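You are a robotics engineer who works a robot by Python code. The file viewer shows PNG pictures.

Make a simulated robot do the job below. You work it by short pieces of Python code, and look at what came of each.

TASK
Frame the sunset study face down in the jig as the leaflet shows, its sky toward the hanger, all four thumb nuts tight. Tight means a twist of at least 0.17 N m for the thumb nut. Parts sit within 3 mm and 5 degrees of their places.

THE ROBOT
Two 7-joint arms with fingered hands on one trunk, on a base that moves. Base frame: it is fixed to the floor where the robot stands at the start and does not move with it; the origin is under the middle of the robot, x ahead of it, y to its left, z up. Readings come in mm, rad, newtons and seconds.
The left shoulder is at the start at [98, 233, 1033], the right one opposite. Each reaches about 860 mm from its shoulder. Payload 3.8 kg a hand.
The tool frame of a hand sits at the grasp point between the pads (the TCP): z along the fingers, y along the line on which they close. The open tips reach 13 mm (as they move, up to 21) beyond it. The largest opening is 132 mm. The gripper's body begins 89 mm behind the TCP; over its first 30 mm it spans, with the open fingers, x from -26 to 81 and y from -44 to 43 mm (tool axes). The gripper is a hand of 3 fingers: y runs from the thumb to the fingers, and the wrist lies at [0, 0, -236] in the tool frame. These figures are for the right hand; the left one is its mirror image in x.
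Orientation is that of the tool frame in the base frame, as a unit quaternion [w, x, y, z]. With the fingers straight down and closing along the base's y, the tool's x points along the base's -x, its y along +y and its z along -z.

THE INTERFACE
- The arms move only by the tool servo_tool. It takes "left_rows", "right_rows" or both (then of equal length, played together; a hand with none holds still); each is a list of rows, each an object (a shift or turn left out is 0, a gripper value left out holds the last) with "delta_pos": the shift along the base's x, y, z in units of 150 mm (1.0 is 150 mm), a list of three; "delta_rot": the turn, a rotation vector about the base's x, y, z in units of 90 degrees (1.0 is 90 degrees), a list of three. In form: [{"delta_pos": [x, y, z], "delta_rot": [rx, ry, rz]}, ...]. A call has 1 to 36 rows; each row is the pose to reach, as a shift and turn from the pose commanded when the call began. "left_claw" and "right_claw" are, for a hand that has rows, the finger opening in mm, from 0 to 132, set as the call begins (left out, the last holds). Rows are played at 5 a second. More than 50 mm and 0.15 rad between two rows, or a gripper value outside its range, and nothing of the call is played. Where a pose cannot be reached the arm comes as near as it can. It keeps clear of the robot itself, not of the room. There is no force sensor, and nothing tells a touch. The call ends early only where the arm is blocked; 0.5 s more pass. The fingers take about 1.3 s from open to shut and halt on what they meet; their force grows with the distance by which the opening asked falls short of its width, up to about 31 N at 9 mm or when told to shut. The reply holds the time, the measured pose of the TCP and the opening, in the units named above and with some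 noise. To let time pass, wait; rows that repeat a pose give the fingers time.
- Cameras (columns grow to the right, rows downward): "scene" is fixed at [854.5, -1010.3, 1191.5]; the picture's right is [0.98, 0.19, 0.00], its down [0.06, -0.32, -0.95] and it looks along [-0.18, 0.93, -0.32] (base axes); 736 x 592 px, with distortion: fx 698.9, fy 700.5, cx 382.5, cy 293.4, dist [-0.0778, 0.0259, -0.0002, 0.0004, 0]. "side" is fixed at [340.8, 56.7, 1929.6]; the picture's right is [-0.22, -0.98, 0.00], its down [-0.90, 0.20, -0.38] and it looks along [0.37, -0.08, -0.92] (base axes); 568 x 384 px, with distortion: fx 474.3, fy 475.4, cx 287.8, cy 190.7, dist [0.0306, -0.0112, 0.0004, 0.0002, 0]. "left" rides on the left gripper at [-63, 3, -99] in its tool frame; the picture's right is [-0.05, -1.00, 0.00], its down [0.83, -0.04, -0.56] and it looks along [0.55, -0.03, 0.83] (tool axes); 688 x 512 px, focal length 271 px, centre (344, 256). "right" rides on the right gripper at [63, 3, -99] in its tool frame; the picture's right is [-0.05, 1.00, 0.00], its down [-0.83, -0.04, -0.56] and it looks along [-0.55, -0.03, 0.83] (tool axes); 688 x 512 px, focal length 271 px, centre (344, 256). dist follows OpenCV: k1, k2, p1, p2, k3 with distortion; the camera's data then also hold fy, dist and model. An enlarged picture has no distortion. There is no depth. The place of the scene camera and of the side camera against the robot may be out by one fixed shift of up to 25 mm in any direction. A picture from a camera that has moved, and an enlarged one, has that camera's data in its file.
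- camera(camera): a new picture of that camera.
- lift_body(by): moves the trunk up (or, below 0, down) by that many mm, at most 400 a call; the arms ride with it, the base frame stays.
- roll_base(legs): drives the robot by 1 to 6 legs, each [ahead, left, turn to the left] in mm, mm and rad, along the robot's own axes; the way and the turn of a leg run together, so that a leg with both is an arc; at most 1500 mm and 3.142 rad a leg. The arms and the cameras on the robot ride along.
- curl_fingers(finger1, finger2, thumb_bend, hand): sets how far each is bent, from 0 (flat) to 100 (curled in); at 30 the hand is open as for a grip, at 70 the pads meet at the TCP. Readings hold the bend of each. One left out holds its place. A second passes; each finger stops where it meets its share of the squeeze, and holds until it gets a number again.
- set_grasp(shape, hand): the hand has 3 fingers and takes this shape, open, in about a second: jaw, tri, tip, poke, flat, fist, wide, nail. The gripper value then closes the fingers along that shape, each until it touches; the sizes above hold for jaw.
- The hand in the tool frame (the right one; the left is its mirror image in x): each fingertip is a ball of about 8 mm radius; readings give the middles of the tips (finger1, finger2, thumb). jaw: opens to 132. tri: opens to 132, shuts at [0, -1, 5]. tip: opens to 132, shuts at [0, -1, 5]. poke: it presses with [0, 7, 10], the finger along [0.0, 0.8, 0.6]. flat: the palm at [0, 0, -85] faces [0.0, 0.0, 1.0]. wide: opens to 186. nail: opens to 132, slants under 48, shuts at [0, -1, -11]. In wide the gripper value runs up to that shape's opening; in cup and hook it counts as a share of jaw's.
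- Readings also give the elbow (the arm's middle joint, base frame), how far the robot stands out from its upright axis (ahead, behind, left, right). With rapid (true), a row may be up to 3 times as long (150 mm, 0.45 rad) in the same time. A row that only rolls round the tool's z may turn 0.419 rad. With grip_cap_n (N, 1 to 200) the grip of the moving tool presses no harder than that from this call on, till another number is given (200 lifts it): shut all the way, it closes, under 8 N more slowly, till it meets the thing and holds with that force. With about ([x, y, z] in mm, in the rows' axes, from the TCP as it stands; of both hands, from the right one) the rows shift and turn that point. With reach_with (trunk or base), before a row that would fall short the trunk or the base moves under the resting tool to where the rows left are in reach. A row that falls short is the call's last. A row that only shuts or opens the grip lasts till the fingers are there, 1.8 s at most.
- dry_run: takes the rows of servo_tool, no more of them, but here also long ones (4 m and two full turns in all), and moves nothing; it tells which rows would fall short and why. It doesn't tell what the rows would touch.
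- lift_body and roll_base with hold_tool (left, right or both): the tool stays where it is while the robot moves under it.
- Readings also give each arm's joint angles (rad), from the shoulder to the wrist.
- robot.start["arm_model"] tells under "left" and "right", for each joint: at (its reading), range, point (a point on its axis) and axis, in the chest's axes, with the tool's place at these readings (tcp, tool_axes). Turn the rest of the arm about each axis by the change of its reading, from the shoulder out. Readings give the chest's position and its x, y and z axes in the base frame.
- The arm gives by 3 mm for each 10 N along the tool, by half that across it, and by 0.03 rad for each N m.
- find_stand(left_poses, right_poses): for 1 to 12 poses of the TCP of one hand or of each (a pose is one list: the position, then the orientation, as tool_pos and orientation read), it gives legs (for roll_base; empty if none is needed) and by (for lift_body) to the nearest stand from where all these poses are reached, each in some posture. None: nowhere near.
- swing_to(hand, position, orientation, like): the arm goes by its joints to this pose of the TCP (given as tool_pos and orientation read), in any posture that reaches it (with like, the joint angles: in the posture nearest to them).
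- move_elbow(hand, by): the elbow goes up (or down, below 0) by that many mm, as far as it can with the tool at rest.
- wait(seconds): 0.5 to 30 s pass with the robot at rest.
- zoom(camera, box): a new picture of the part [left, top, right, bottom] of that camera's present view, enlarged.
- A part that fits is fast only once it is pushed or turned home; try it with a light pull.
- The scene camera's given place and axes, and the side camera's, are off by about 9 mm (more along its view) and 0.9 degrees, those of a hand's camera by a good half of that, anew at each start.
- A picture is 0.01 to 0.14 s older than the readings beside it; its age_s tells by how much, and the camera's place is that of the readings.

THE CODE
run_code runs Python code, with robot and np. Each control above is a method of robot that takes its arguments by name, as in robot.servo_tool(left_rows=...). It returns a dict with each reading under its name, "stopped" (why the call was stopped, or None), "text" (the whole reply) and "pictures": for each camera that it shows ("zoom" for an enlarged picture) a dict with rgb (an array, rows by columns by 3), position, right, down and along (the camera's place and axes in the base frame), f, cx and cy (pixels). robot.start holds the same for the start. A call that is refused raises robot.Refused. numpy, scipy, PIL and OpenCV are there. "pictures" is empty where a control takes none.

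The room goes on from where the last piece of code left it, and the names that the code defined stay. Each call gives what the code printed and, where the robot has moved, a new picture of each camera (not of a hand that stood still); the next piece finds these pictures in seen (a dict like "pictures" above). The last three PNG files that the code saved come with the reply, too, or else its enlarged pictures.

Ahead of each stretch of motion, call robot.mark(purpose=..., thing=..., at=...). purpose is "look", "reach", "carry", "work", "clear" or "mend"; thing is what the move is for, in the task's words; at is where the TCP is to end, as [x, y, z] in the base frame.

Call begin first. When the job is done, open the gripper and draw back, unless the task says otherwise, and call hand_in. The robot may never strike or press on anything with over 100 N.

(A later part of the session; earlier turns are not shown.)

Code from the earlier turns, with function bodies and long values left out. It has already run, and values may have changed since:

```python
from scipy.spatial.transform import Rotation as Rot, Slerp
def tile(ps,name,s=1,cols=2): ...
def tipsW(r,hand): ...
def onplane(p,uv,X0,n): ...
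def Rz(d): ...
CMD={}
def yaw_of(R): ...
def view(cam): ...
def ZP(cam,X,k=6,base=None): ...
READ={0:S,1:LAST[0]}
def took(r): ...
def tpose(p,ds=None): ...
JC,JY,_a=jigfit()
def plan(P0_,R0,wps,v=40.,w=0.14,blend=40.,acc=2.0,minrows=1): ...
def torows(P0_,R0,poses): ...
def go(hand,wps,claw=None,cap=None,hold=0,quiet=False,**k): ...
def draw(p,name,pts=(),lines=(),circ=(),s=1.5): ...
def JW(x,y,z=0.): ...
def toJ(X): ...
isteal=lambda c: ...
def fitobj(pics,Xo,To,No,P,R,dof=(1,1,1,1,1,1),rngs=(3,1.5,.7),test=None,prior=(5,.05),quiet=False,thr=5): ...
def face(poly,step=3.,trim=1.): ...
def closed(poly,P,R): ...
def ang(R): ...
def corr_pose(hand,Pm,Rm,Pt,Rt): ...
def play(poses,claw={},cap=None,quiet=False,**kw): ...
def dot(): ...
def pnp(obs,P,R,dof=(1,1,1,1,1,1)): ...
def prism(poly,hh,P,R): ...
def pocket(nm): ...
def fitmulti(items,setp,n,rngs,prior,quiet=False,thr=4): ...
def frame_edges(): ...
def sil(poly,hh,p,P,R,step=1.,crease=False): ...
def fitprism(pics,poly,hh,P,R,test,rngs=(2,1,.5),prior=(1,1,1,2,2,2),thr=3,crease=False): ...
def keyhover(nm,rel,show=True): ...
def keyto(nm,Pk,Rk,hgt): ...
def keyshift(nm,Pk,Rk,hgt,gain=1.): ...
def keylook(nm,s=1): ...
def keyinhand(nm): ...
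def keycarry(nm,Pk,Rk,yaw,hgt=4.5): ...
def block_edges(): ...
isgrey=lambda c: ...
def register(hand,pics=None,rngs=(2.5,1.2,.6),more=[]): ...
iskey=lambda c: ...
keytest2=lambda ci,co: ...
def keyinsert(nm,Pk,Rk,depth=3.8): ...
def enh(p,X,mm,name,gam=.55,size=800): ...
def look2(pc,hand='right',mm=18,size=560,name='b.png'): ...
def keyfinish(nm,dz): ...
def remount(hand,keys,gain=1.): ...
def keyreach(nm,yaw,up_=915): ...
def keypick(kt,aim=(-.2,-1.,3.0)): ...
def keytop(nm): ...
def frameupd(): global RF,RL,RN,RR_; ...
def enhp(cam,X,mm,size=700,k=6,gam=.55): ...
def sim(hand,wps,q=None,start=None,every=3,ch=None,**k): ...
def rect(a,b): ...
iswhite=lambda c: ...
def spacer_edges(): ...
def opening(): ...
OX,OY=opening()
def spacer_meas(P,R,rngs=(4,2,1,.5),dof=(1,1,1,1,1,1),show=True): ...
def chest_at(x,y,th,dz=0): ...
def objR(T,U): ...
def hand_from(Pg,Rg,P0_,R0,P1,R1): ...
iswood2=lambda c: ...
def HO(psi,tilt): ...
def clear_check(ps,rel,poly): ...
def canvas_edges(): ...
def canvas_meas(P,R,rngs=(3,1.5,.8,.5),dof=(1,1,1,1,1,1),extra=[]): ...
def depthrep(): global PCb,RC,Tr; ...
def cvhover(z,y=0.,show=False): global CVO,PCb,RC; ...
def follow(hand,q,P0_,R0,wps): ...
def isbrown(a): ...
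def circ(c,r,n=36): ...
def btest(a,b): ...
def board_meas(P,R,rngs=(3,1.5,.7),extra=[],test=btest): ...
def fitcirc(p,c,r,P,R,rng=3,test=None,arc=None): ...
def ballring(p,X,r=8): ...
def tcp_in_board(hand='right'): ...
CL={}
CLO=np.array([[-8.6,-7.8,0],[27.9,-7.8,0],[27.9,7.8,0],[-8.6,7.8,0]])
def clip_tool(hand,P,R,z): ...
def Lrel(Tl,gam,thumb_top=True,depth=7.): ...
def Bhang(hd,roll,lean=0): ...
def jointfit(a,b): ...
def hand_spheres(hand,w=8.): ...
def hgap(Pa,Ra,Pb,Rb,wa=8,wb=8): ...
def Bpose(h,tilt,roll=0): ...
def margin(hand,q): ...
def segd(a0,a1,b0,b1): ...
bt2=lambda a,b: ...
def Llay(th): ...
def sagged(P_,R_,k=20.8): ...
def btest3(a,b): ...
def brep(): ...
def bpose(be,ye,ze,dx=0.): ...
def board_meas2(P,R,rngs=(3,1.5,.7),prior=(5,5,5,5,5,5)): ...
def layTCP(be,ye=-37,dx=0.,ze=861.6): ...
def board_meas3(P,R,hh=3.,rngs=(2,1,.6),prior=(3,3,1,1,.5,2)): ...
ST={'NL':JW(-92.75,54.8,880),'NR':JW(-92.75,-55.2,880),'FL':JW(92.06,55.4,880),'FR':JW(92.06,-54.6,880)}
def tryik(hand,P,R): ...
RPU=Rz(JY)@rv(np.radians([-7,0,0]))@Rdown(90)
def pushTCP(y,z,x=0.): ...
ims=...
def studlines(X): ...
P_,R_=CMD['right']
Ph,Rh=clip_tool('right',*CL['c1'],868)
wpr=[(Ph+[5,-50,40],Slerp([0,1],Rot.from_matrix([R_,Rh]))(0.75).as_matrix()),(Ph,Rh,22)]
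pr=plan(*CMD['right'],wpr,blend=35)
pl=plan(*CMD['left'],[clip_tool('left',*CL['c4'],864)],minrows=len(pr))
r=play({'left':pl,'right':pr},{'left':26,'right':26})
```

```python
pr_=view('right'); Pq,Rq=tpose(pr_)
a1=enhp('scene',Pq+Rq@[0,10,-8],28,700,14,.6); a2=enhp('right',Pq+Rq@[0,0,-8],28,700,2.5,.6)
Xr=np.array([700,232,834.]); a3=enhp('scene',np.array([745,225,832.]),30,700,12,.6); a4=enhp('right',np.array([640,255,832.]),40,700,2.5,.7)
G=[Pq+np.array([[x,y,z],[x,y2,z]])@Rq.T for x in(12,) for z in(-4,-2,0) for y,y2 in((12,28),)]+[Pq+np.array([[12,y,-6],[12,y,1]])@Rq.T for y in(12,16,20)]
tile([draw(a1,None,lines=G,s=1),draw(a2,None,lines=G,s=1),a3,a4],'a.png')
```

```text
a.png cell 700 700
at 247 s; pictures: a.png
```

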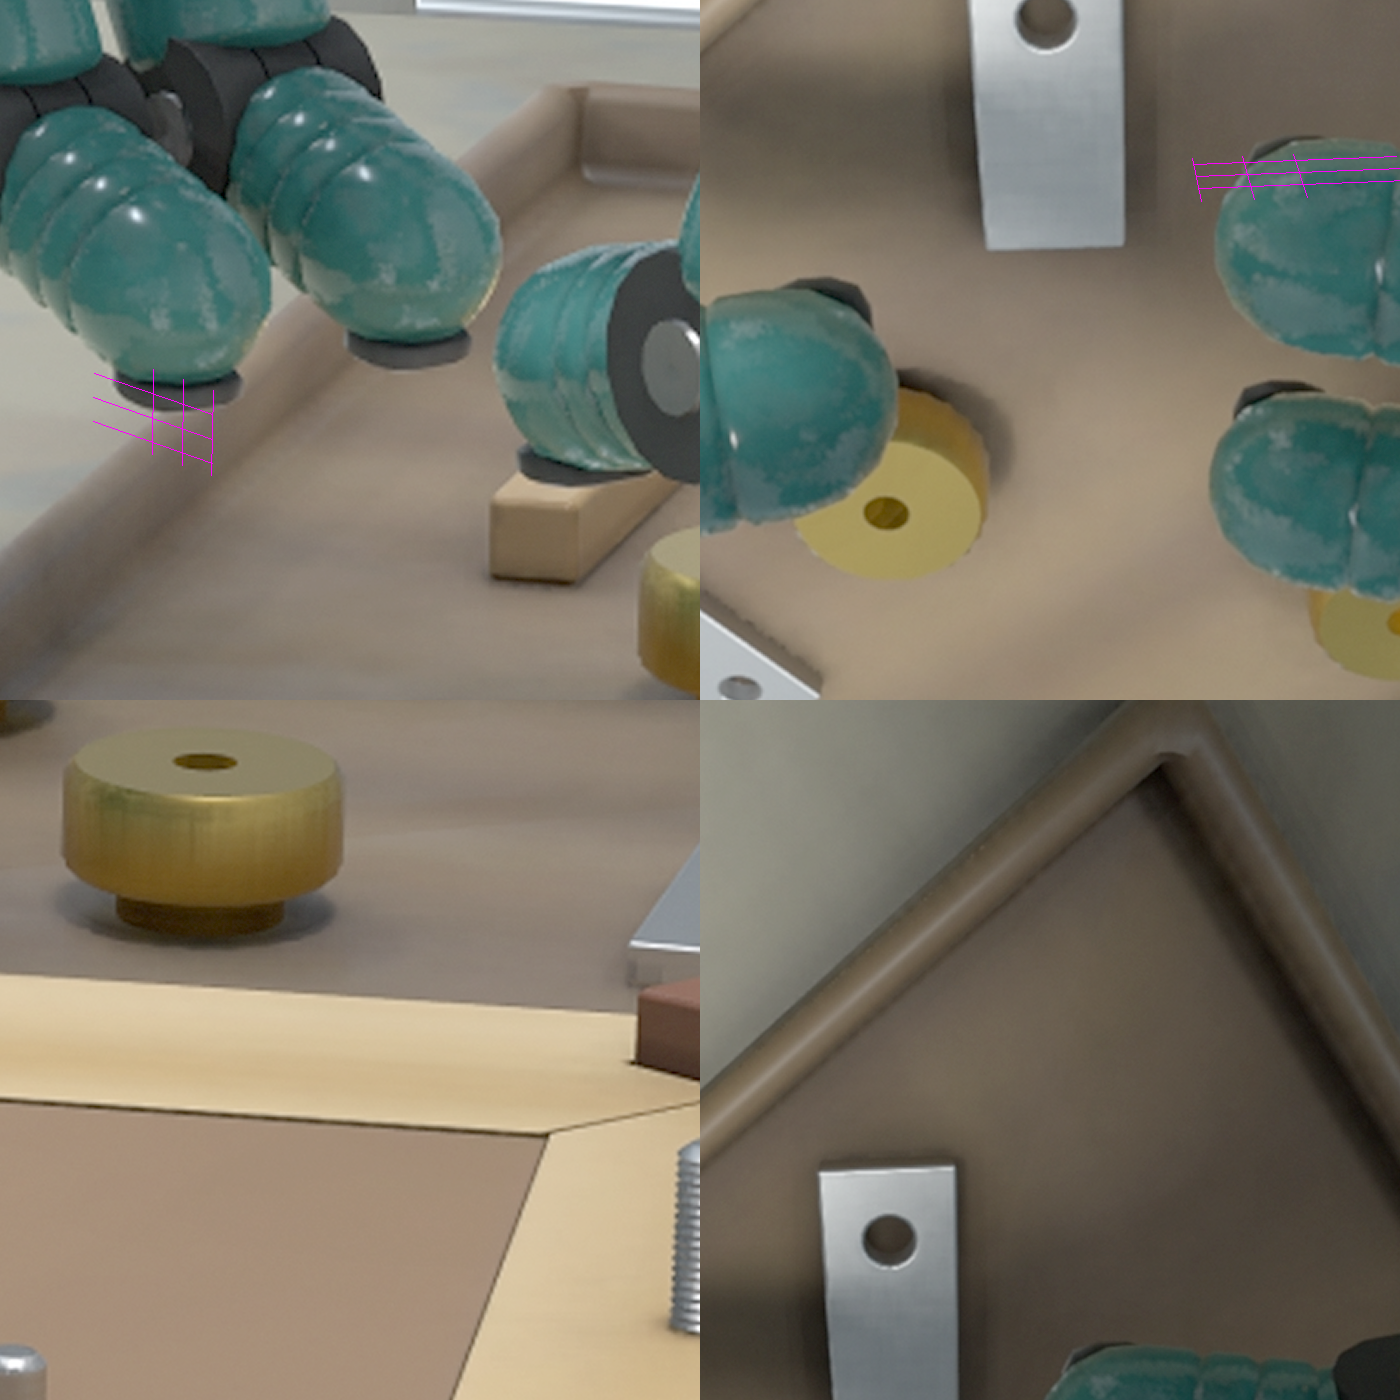

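```python
print('thumb joint',(onplane(pr_,(229,268),Pq+Rq@[10,0,0],Rq[:,0])-Pq)@Rq,'finger joint',(onplane(pr_,(475,233),Pq+Rq@[22,0,0],Rq[:,0])-Pq)@Rq)
def issteel(a): return a.min()>70 and a[2]>a[0]*.85 and abs(a[0]-a[1])<.2*a[1] and not isteal(a)
FC=face(CLO,1.5,.8)
def holeedges(r,n=24):
    a=np.linspace(0,2*np.pi,n,endpoint=False); N=np.stack([np.cos(a),np.sin(a),0*a],1); return N*r,np.cross([0,0,1],N),N
HC=holeedges(3.25)
def clipfit(pics,P,R,dof=(1,1,0,0,0,1),rngs=(2.5,1.2,.6),quiet=False,prior=(5,.1)):
    X,T,N=[np.concatenate([a,b]) for a,b in zip(FC,HC)]
    return fitobj(pics,X,T,N,P,R,dof=dof,rngs=rngs,test=lambda a,b:issteel(a) and a.sum()>b.sum()+25,prior=prior,quiet=quiet)
def cliplines(P,R): return [closed(CLO,P,R),closed(circ((0,0),3.25,24),P,R)]
ims=[]
for hd,k in(('right','c1'),('left','c4')):
    p=ZP(hd,CL[k][0]+CL[k][1]@[9.6,0,0],4); P_,R_=clipfit([p],*CL[k],dof=(1,1,1,0,0,1)); Pq,Rq=tpose(p)
    print(hd,'seen-fixed',P_-CL[k][0],ang(R_)[0]-ang(CL[k][1])[0],'in tool',(P_-Pq)@Rq,'tool-cmd',Pq-CMD[hd][0])
    ims.append(draw(p,None,lines=cliplines(P_,R_),s=1))
tile(ims,'a.png')
```

```text
thumb joint [ 10.   -40.7  -19.54] finger joint [ 22.    39.02 -22.59]
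fit right:92/0.10
right seen-fixed [-1.63 -0.55  0.55] 0.04857568425400416 in tool [ 9.59  0.41 36.76] tool-cmd [-1.47 -0.79 -0.89]
fit left:92/0.10
left seen-fixed [-0.38 -0.29 -0.08] 0.1554370217288481 in tool [-9.48 -0.44 33.71] tool-cmd [-0.64 -0.62 -0.55]
a.png cell 688 512
at 247 s; pictures: a.png
```

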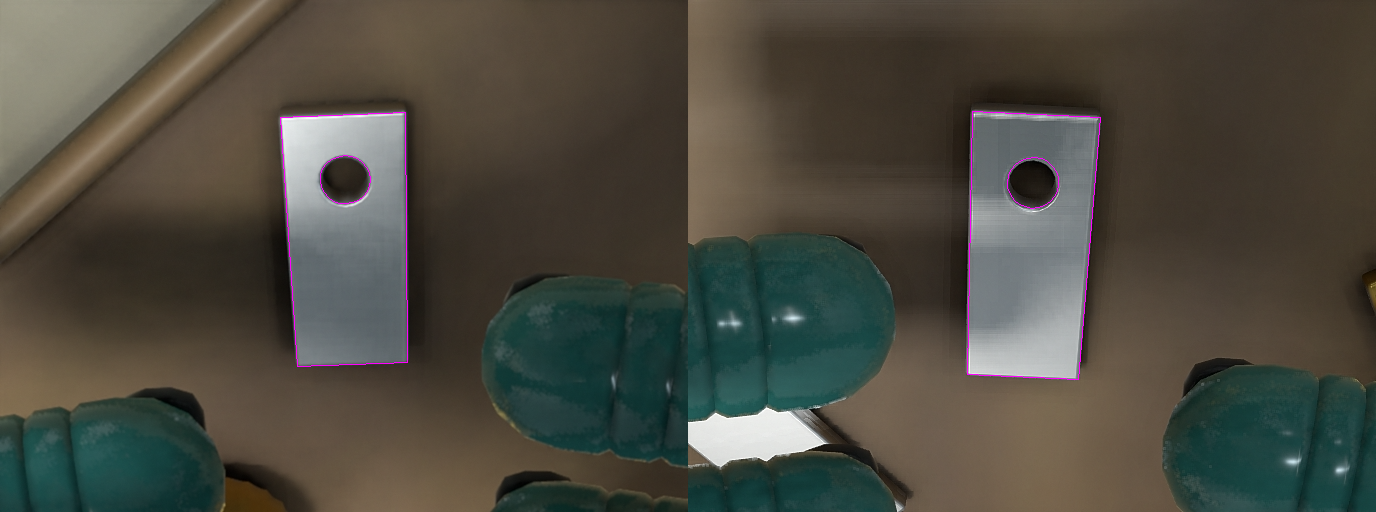

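```python
Pr,Rr=CMD['right']; Pl,Rl=CMD['left']
Tr=Pr+Rr@[-1.4,6.3,43.4]; Tl=Pl+Rl@[0.9,0.45,40.7]
pr=plan(Pr,Rr,[(Tr+[0,0,7],Rr,14),(Tr,Rr,3.5)],blend=4); pl=plan(Pl,Rl,[(Tl+[0,0,7],Rl,14),(Tl,Rl,3.5)],blend=4)
r=play({'left':pl,'right':pr})
for hd in('left','right'): print(r[hd+'_grip_width'],r[hd+'_fingertips'])
ims=[]
for hd,k in(('right','c1'),('left','c4')):
    p=ZP(hd,CL[k][0]+CL[k][1]@[9.6,0,0],2.6); P_,R_=clipfit([p],*CL[k],dof=(1,1,1,0,0,1)); Pq,Rq=tpose(p)
    print(hd,'seen-fixed',P_-CL[k][0],ang(R_)[0]-ang(CL[k][1])[0],'in tool',(P_-Pq)@Rq,'tool-cmd',Pq-CMD[hd][0])
    ims.append(draw(p,None,lines=cliplines(P_,R_),s=1))
tile(ims+[enhp('scene',CMD[hd][0]+[0,0,10],35,600,12,.7) for hd in('right','left')],'a.png')
```

```text
t=248.7 left P=[763.2 400.7 822.6] yaw=-95.96 z=[0.002, -0.004, -1.0] w=25.6 stop=None err=[-0.15 -1.49 -0.7 ] rerr=[-0.23 -0.1  -0.12]
t=248.7 right P=[670.9 270.  823.4] yaw=134.92 z=[0.003, -0.001, -1.0] w=25.9 stop=None err=[-1.89 -0.33 -1.2 ] rerr=[-0.06 -0.15  0.1 ]
25.6 [[-12.3, 20.8, -10.5], [12.0, 21.3, -9.5], [-0.5, -21.9, -11.6]]
25.9 [[12.1, 21.3, -11.1], [-12.0, 21.1, -11.1], [-0.1, -21.4, -12.5]]
fit right:92/0.07
right seen-fixed [-1.63 -0.55 -0.28] 0.2436127311407148 in tool [10.93 -6.68 -5.99] tool-cmd [-2.   -0.38 -1.1 ]
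fit left:92/0.09
left seen-fixed [-1.41  0.29  1.38] 0.11390683170466076 in tool [-11.5   -1.72  -8.04] tool-cmd [-0.58 -1.13 -0.11]
a.png cell 688 600
at 249 s; pictures: scene, right, left, side, a.png
```

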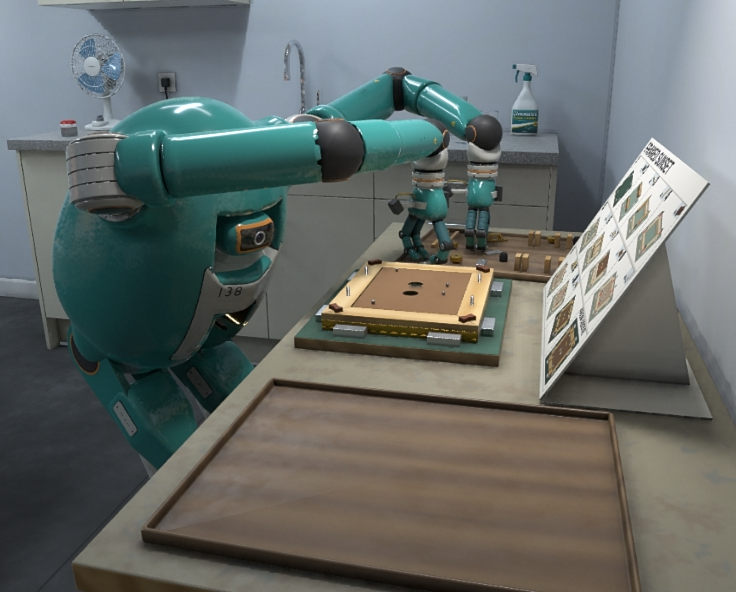

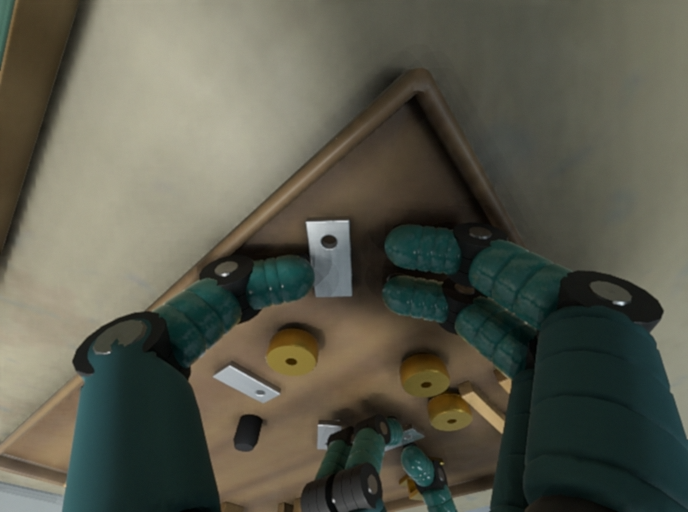

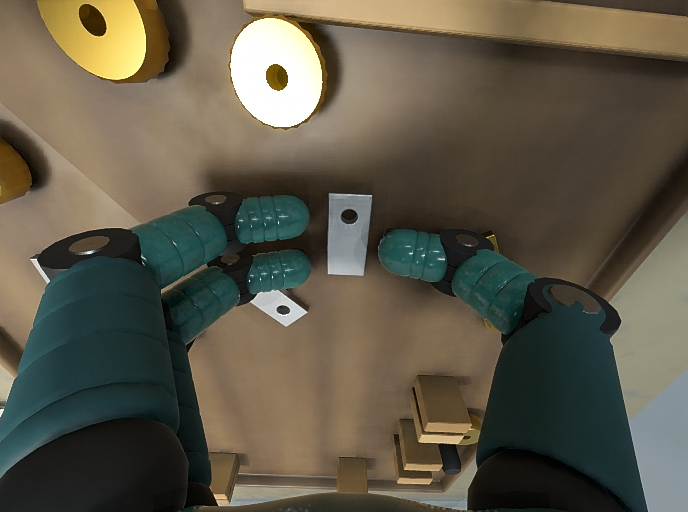

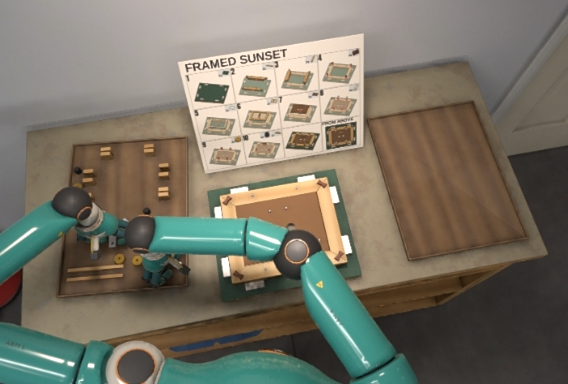

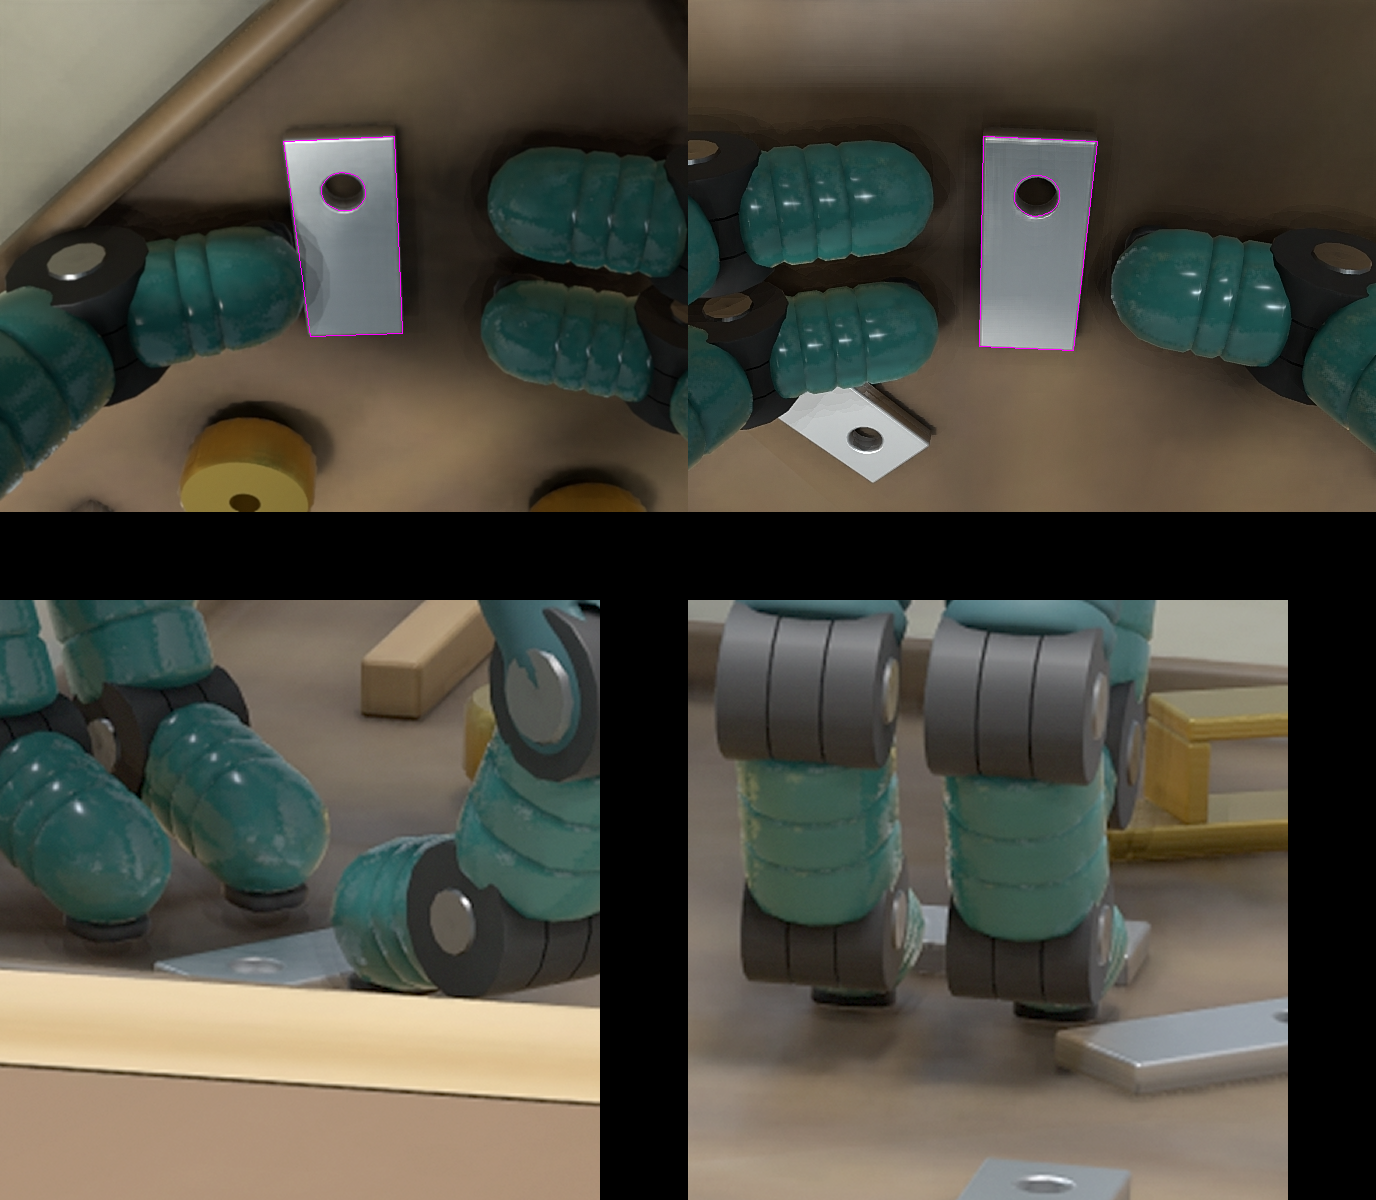

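```python
Pr,Rr=CMD['right']
r=play({'left':[CMD['left']]*6,'right':[(Pr+[0,0,-.6],Rr)]*6},{'left':0,'right':0},5)
for hd in('left','right'): print(r[hd+'_grip_width'],r[hd+'_fingertips'])
def inhand(hd,guess=(11.,0,-7),show=True,dof=(1,1,1,1,1,1),prior=(4,.1)):
    p0=view(hd); Pq,Rq=tpose(p0); s=1 if hd=='right' else -1
    R0=Rq@np.stack([[-s,0,0],[0,s,0],[0,0,-1.]],axis=1); P0=Pq+Rq@[s*guess[0],guess[1],guess[2]]
    p=ZP(hd,P0+R0@[9.6,0,0],2.8,p0); P_,R_=clipfit([p],P0,R0,dof=dof,rngs=(3,1.5,.7,.5),prior=prior)
    print(hd,'hole in tool',(P_-Pq)@Rq,'rot',np.degrees(Rot.from_matrix(R0.T@R_).as_rotvec()))
    return P_,R_,draw(p,None,lines=cliplines(P_,R_),s=1)
a=inhand('right',(11,-.5,-6.5)); b=inhand('left',(11,-.5,-7.5))
tile([a[2],b[2]]+[enhp('scene',CMD[hd][0]+[0,0,10],35,600,12,.7) for hd in('right','left')],'a.png')
```

```text
t=250.8 left P=[762.1 401.  823.6] yaw=-95.96 z=[0.002, -0.004, -1.0] w=9.3 stop=None err=[-1.25 -1.19  0.3 ] rerr=[-0.23 -0.1  -0.12]
t=250.8 right P=[672.1 269.5 824. ] yaw=134.92 z=[0.003, -0.001, -1.0] w=9.2 stop=None err=[-0.69 -0.83  0.  ] rerr=[-0.06 -0.15  0.1 ]
9.3 [[-12.7, 12.3, -10.9], [11.8, 10.5, -11.0], [0.1, -15.1, -12.1]]
9.2 [[11.9, 11.0, -11.0], [-12.1, 11.0, -11.8], [-0.6, -16.1, -12.1]]
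fit right:71/0.10
right hole in tool [10.78 -1.83 -6.01] rot [-0.31 -0.12 -0.21]
fit left:70/0.06
left hole in tool [-11.93  -2.14  -7.97] rot [0.26 1.47 0.27]
a.png cell 688 600
at 251 s; pictures: scene, right, left, side, a.png
```

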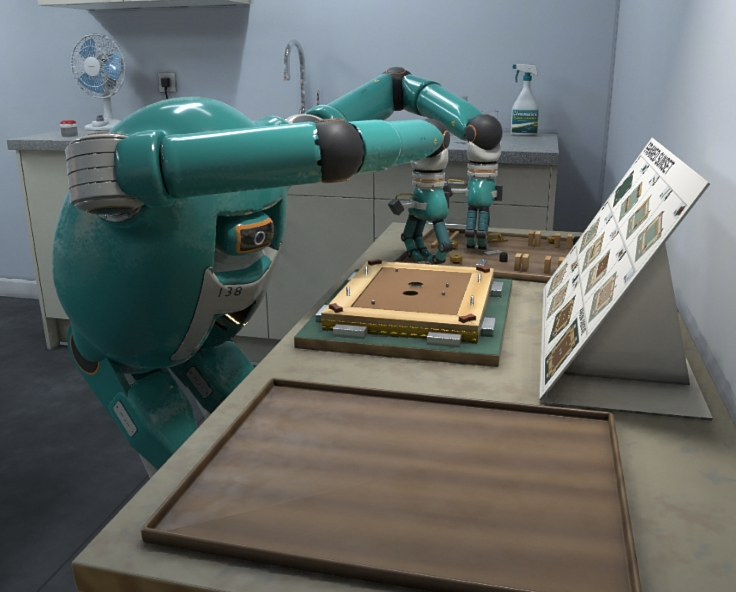

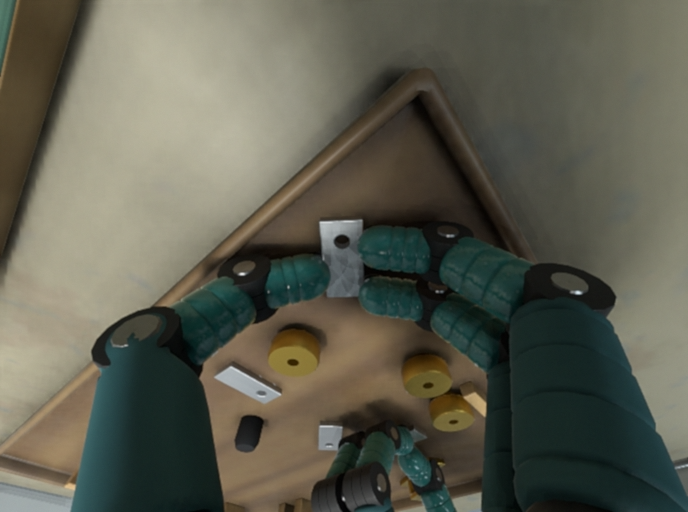

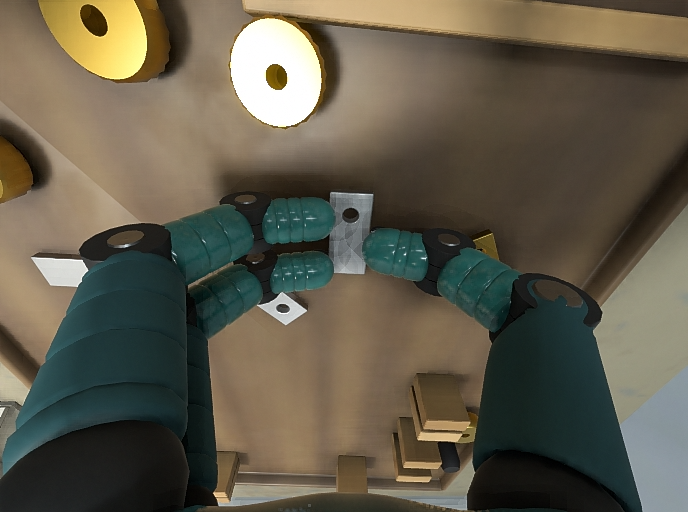

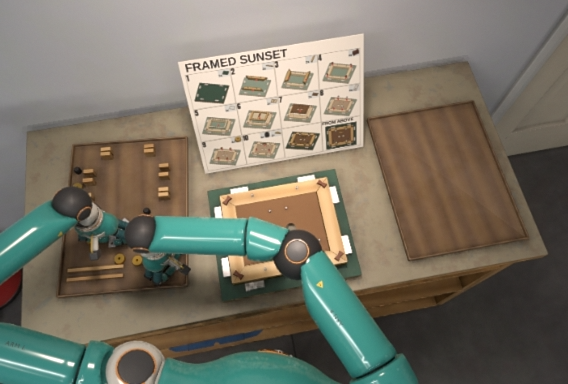

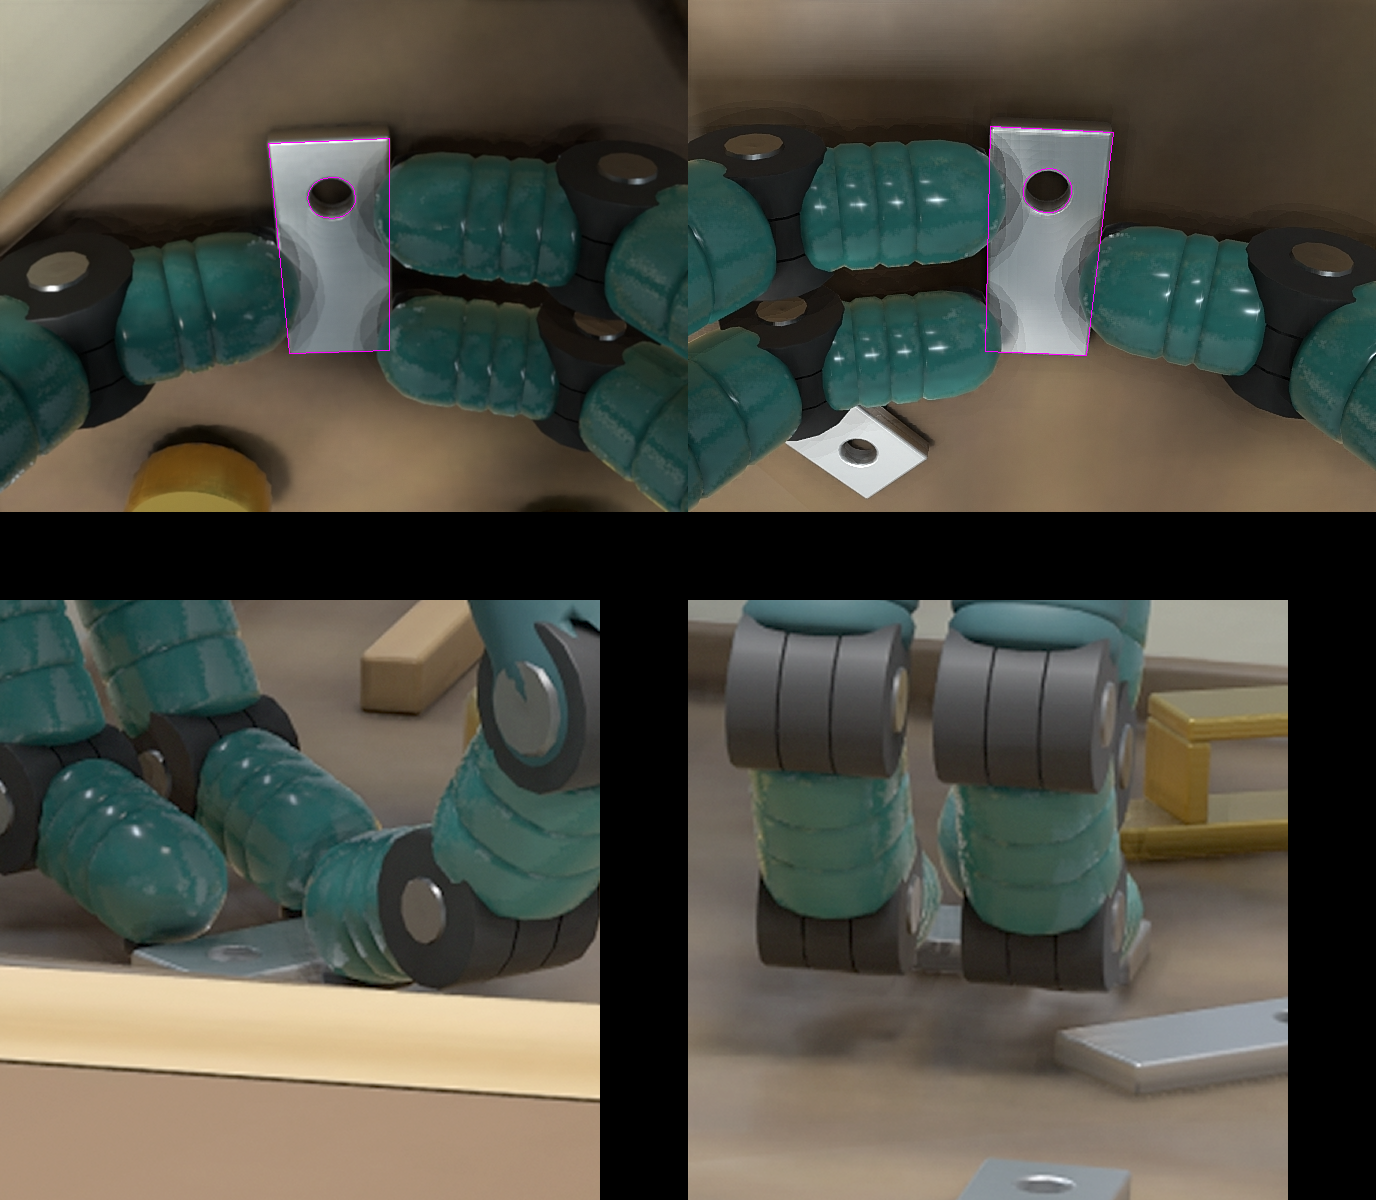

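```python
robot.mark(purpose='carry',thing='clip',at=(ST['NR']+[11,0,-18]).tolist())
r=play({hd:[(CMD[hd][0]+[0,0,dz],CMD[hd][1]) for dz in(5,13,21,28)] for hd in('left','right')})
for hd in('left','right'): print(r[hd+'_grip_width'],r[hd+'_fingertips'])
a=inhand('right',(10.8,-1.8,-6)); b=inhand('left',(11.9,-2.1,-8))
tile([a[2],b[2]]+[enhp('scene',CMD[hd][0]+[0,0,6],30,600,12,.7) for hd in('right','left')],'a.png')
```

```text
t=252.3 left P=[761.  402.1 850.7] yaw=-95.96 z=[0.002, -0.004, -1.0] w=8.8 stop=None err=[-2.35 -0.09 -0.6 ] rerr=[-0.23 -0.1  -0.12]
t=252.3 right P=[672.1 270.5 850.6] yaw=134.92 z=[0.003, -0.001, -1.0] w=8.8 stop=None err=[-0.69  0.17 -1.4 ] rerr=[-0.06 -0.15  0.1 ]
8.8 [[-12.7, 12.3, -10.9], [12.1, 11.7, -9.7], [0.1, -15.1, -12.1]]
8.8 [[11.9, 11.0, -11.0], [-12.1, 11.0, -11.8], [-0.6, -16.1, -12.1]]
fit right:49/0.06
right hole in tool [10.2  -1.78 -4.96] rot [ 0.03 -1.08 -0.19]
fit left:61/0.08
left hole in tool [-11.33  -2.26  -6.5 ] rot [-2.26  1.03 -0.68]
a.png cell 688 600
at 252 s; pictures: scene, right, left, side, a.png
```

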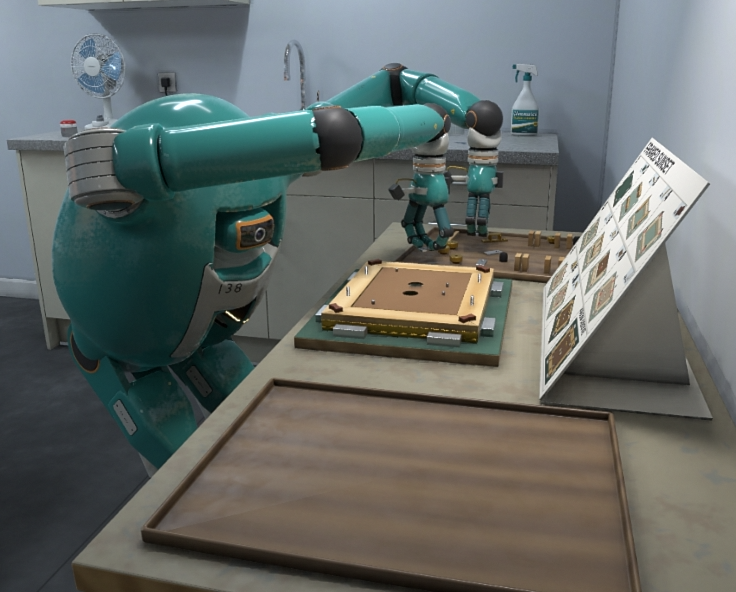

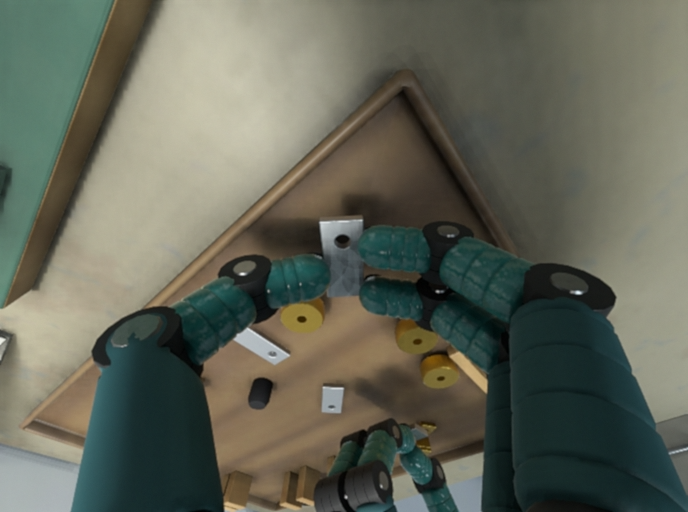

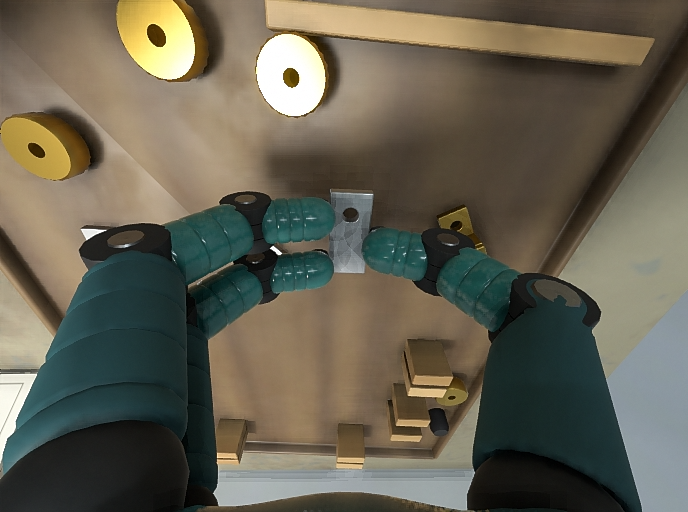

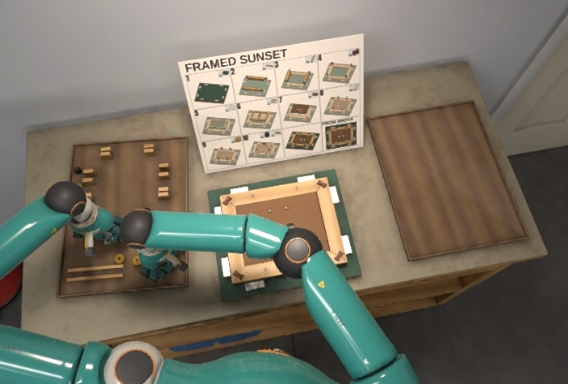

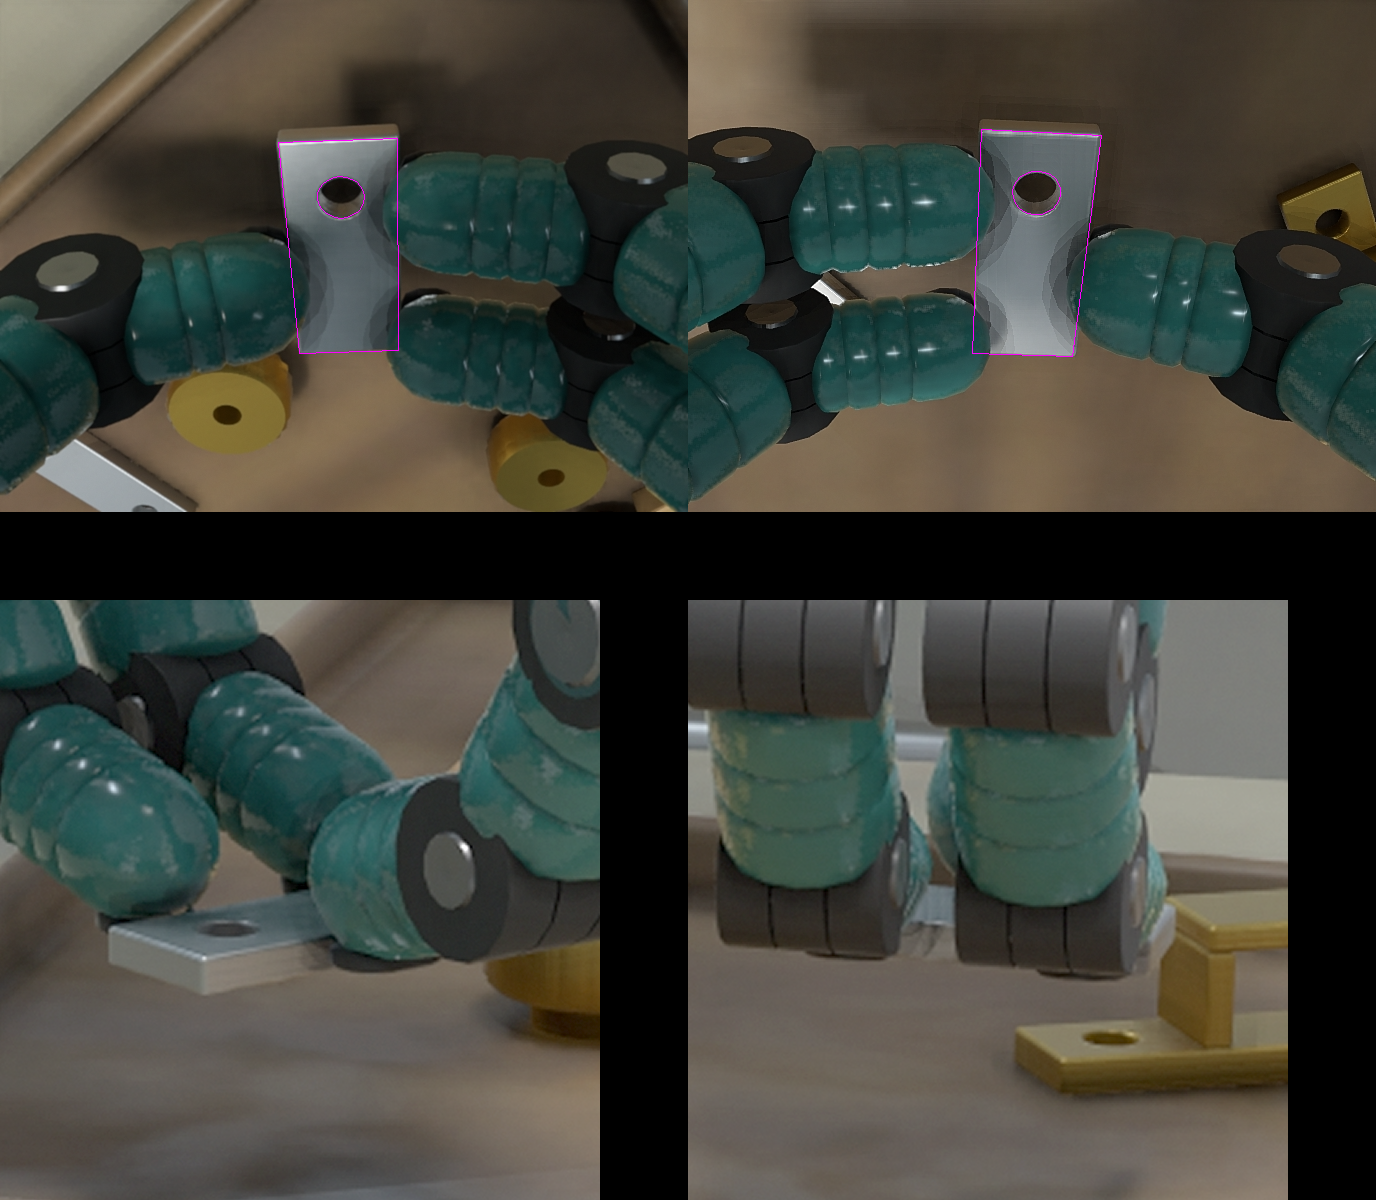

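```python
def cliptarget(k,z): return np.array([*ST[k][:2],z]),Rz(JY+(0 if k[0]=='N' else 180))
def flat(R): return Rz(ang(R)[0])
Tr=corr_pose('right',a[0]-(tpose(view('right'))[0]-CMD['right'][0]),flat(a[1]),*cliptarget('NR',887.5))
Tl=corr_pose('left',b[0]-(tpose(view('left'))[0]-CMD['left'][0]),flat(b[1]),*cliptarget('FL',887.5))
print(Tr[0],yaw_of(Tr[1]),Tl[0],yaw_of(Tl[1]))
Pr,Rr=CMD['right']; Pl,Rl=CMD['left']
yr0,yr1=yaw_of(Rr),yaw_of(Tr[1]); yl0,yl1=yaw_of(Rl)%360,yaw_of(Tl[1])%360
def RY(R,y0,y): return Rz(y-y0)@R
wr=[(Pr+[-5,-25,52],RY(Rr,yr0,yr0-3)),(Tr[0]+[10,25,24],RY(Tr[1],yr1,yr1+3)),(*Tr,14)]
wl=[(Pl+[0,-15,50],RY(Rl,yl0,yl0-20)),((Pl+Tl[0])/2+[0,0,48],RY(Rl,yl0,(yl0+yl1)/2)),(Tl[0]+[0,15,24],RY(Tl[1],yl1,yl1+10)),(*Tl,14)]
pr=plan(Pr,Rr,wr,v=30,blend=30); pl=plan(Pl,Rl,wl,v=30,blend=30); print(len(pr),len(pl))
print(min(hgap(*pl[i],*pr[min(i,len(pr)-1)],26,26)[0] for i in range(len(pl))))
print(robot.dry_run(left_rows=torows(Pl,Rl,pl),right_rows=torows(Pr,Rr,pr+[pr[-1]]*(len(pl)-len(pr))))['text']); dot()
```

```text
[608.17 -53.31 882.54] 88.50913542185657 [773.77  53.17 881.04] 89.20367220573415
16 25
73.7
every row is in reach
left fingertips at the last pose, as now bent (base frame): [[785.0, 64.0, 891.0], [761.0, 64.0, 890.0], [773.0, 37.0, 892.0]]
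right fingertips at the last pose, as now bent (base frame): [[596.0, -42.0, 893.0], [620.0, -43.0, 893.0], [607.0, -70.0, 894.0]]
at 252 s; pictures: scene, side, dot.png
```

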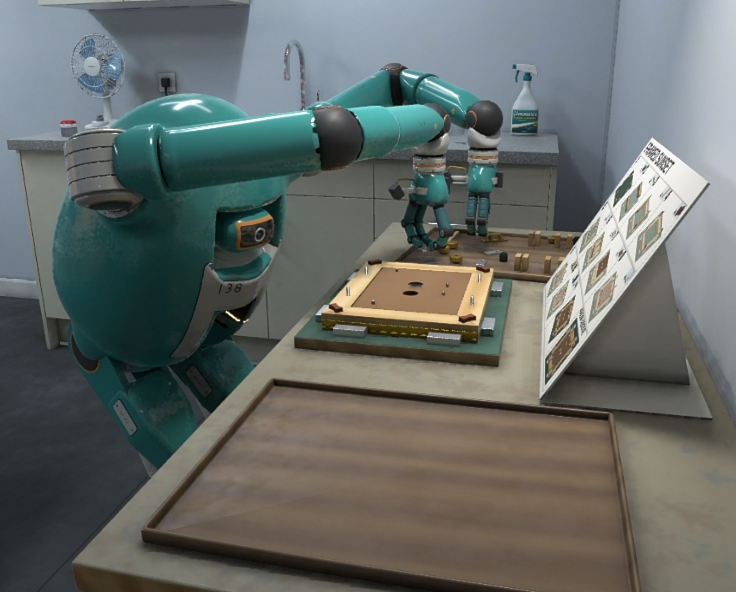

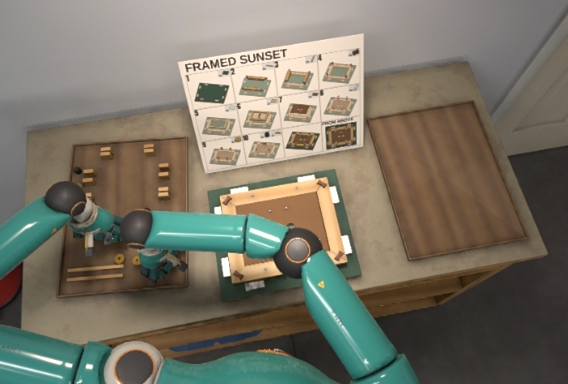

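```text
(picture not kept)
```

```python
r=play({'left':pl,'right':pr})
a=inhand('right',(10.2,-1.8,-5)); b=inhand('left',(11.3,-2.2,-6.5))
tile([a[2],b[2]]+[enhp('scene',ST[k]+[0,0,3],25,600,16,.7) for k in('NR','FL')],'a.png')
```

```text
t=257.8 left P=[773.3  53.2 880.7] yaw=88.97 z=[0.002, 0.004, -1.0] w=8.2 stop=None err=[-0.47  0.03 -0.34] rerr=[ 0.23 -0.12 -0.23]
t=257.8 right P=[606.9 -53.3 882.6] yaw=88.62 z=[-0.002, 0.0, -1.0] w=8.8 stop=None err=[-1.27  0.01  0.06] rerr=[0.   0.11 0.12]
fit right:57/0.07
right hole in tool [ 9.07 -1.77 -3.47] rot [-0.73 -1.54  0.39]
fit left:52/0.06
left hole in tool [-10.46  -2.19  -4.02] rot [-1.59 -1.78  0.85]
a.png cell 688 600
at 258 s; pictures: scene, right, left, side, a.png
```

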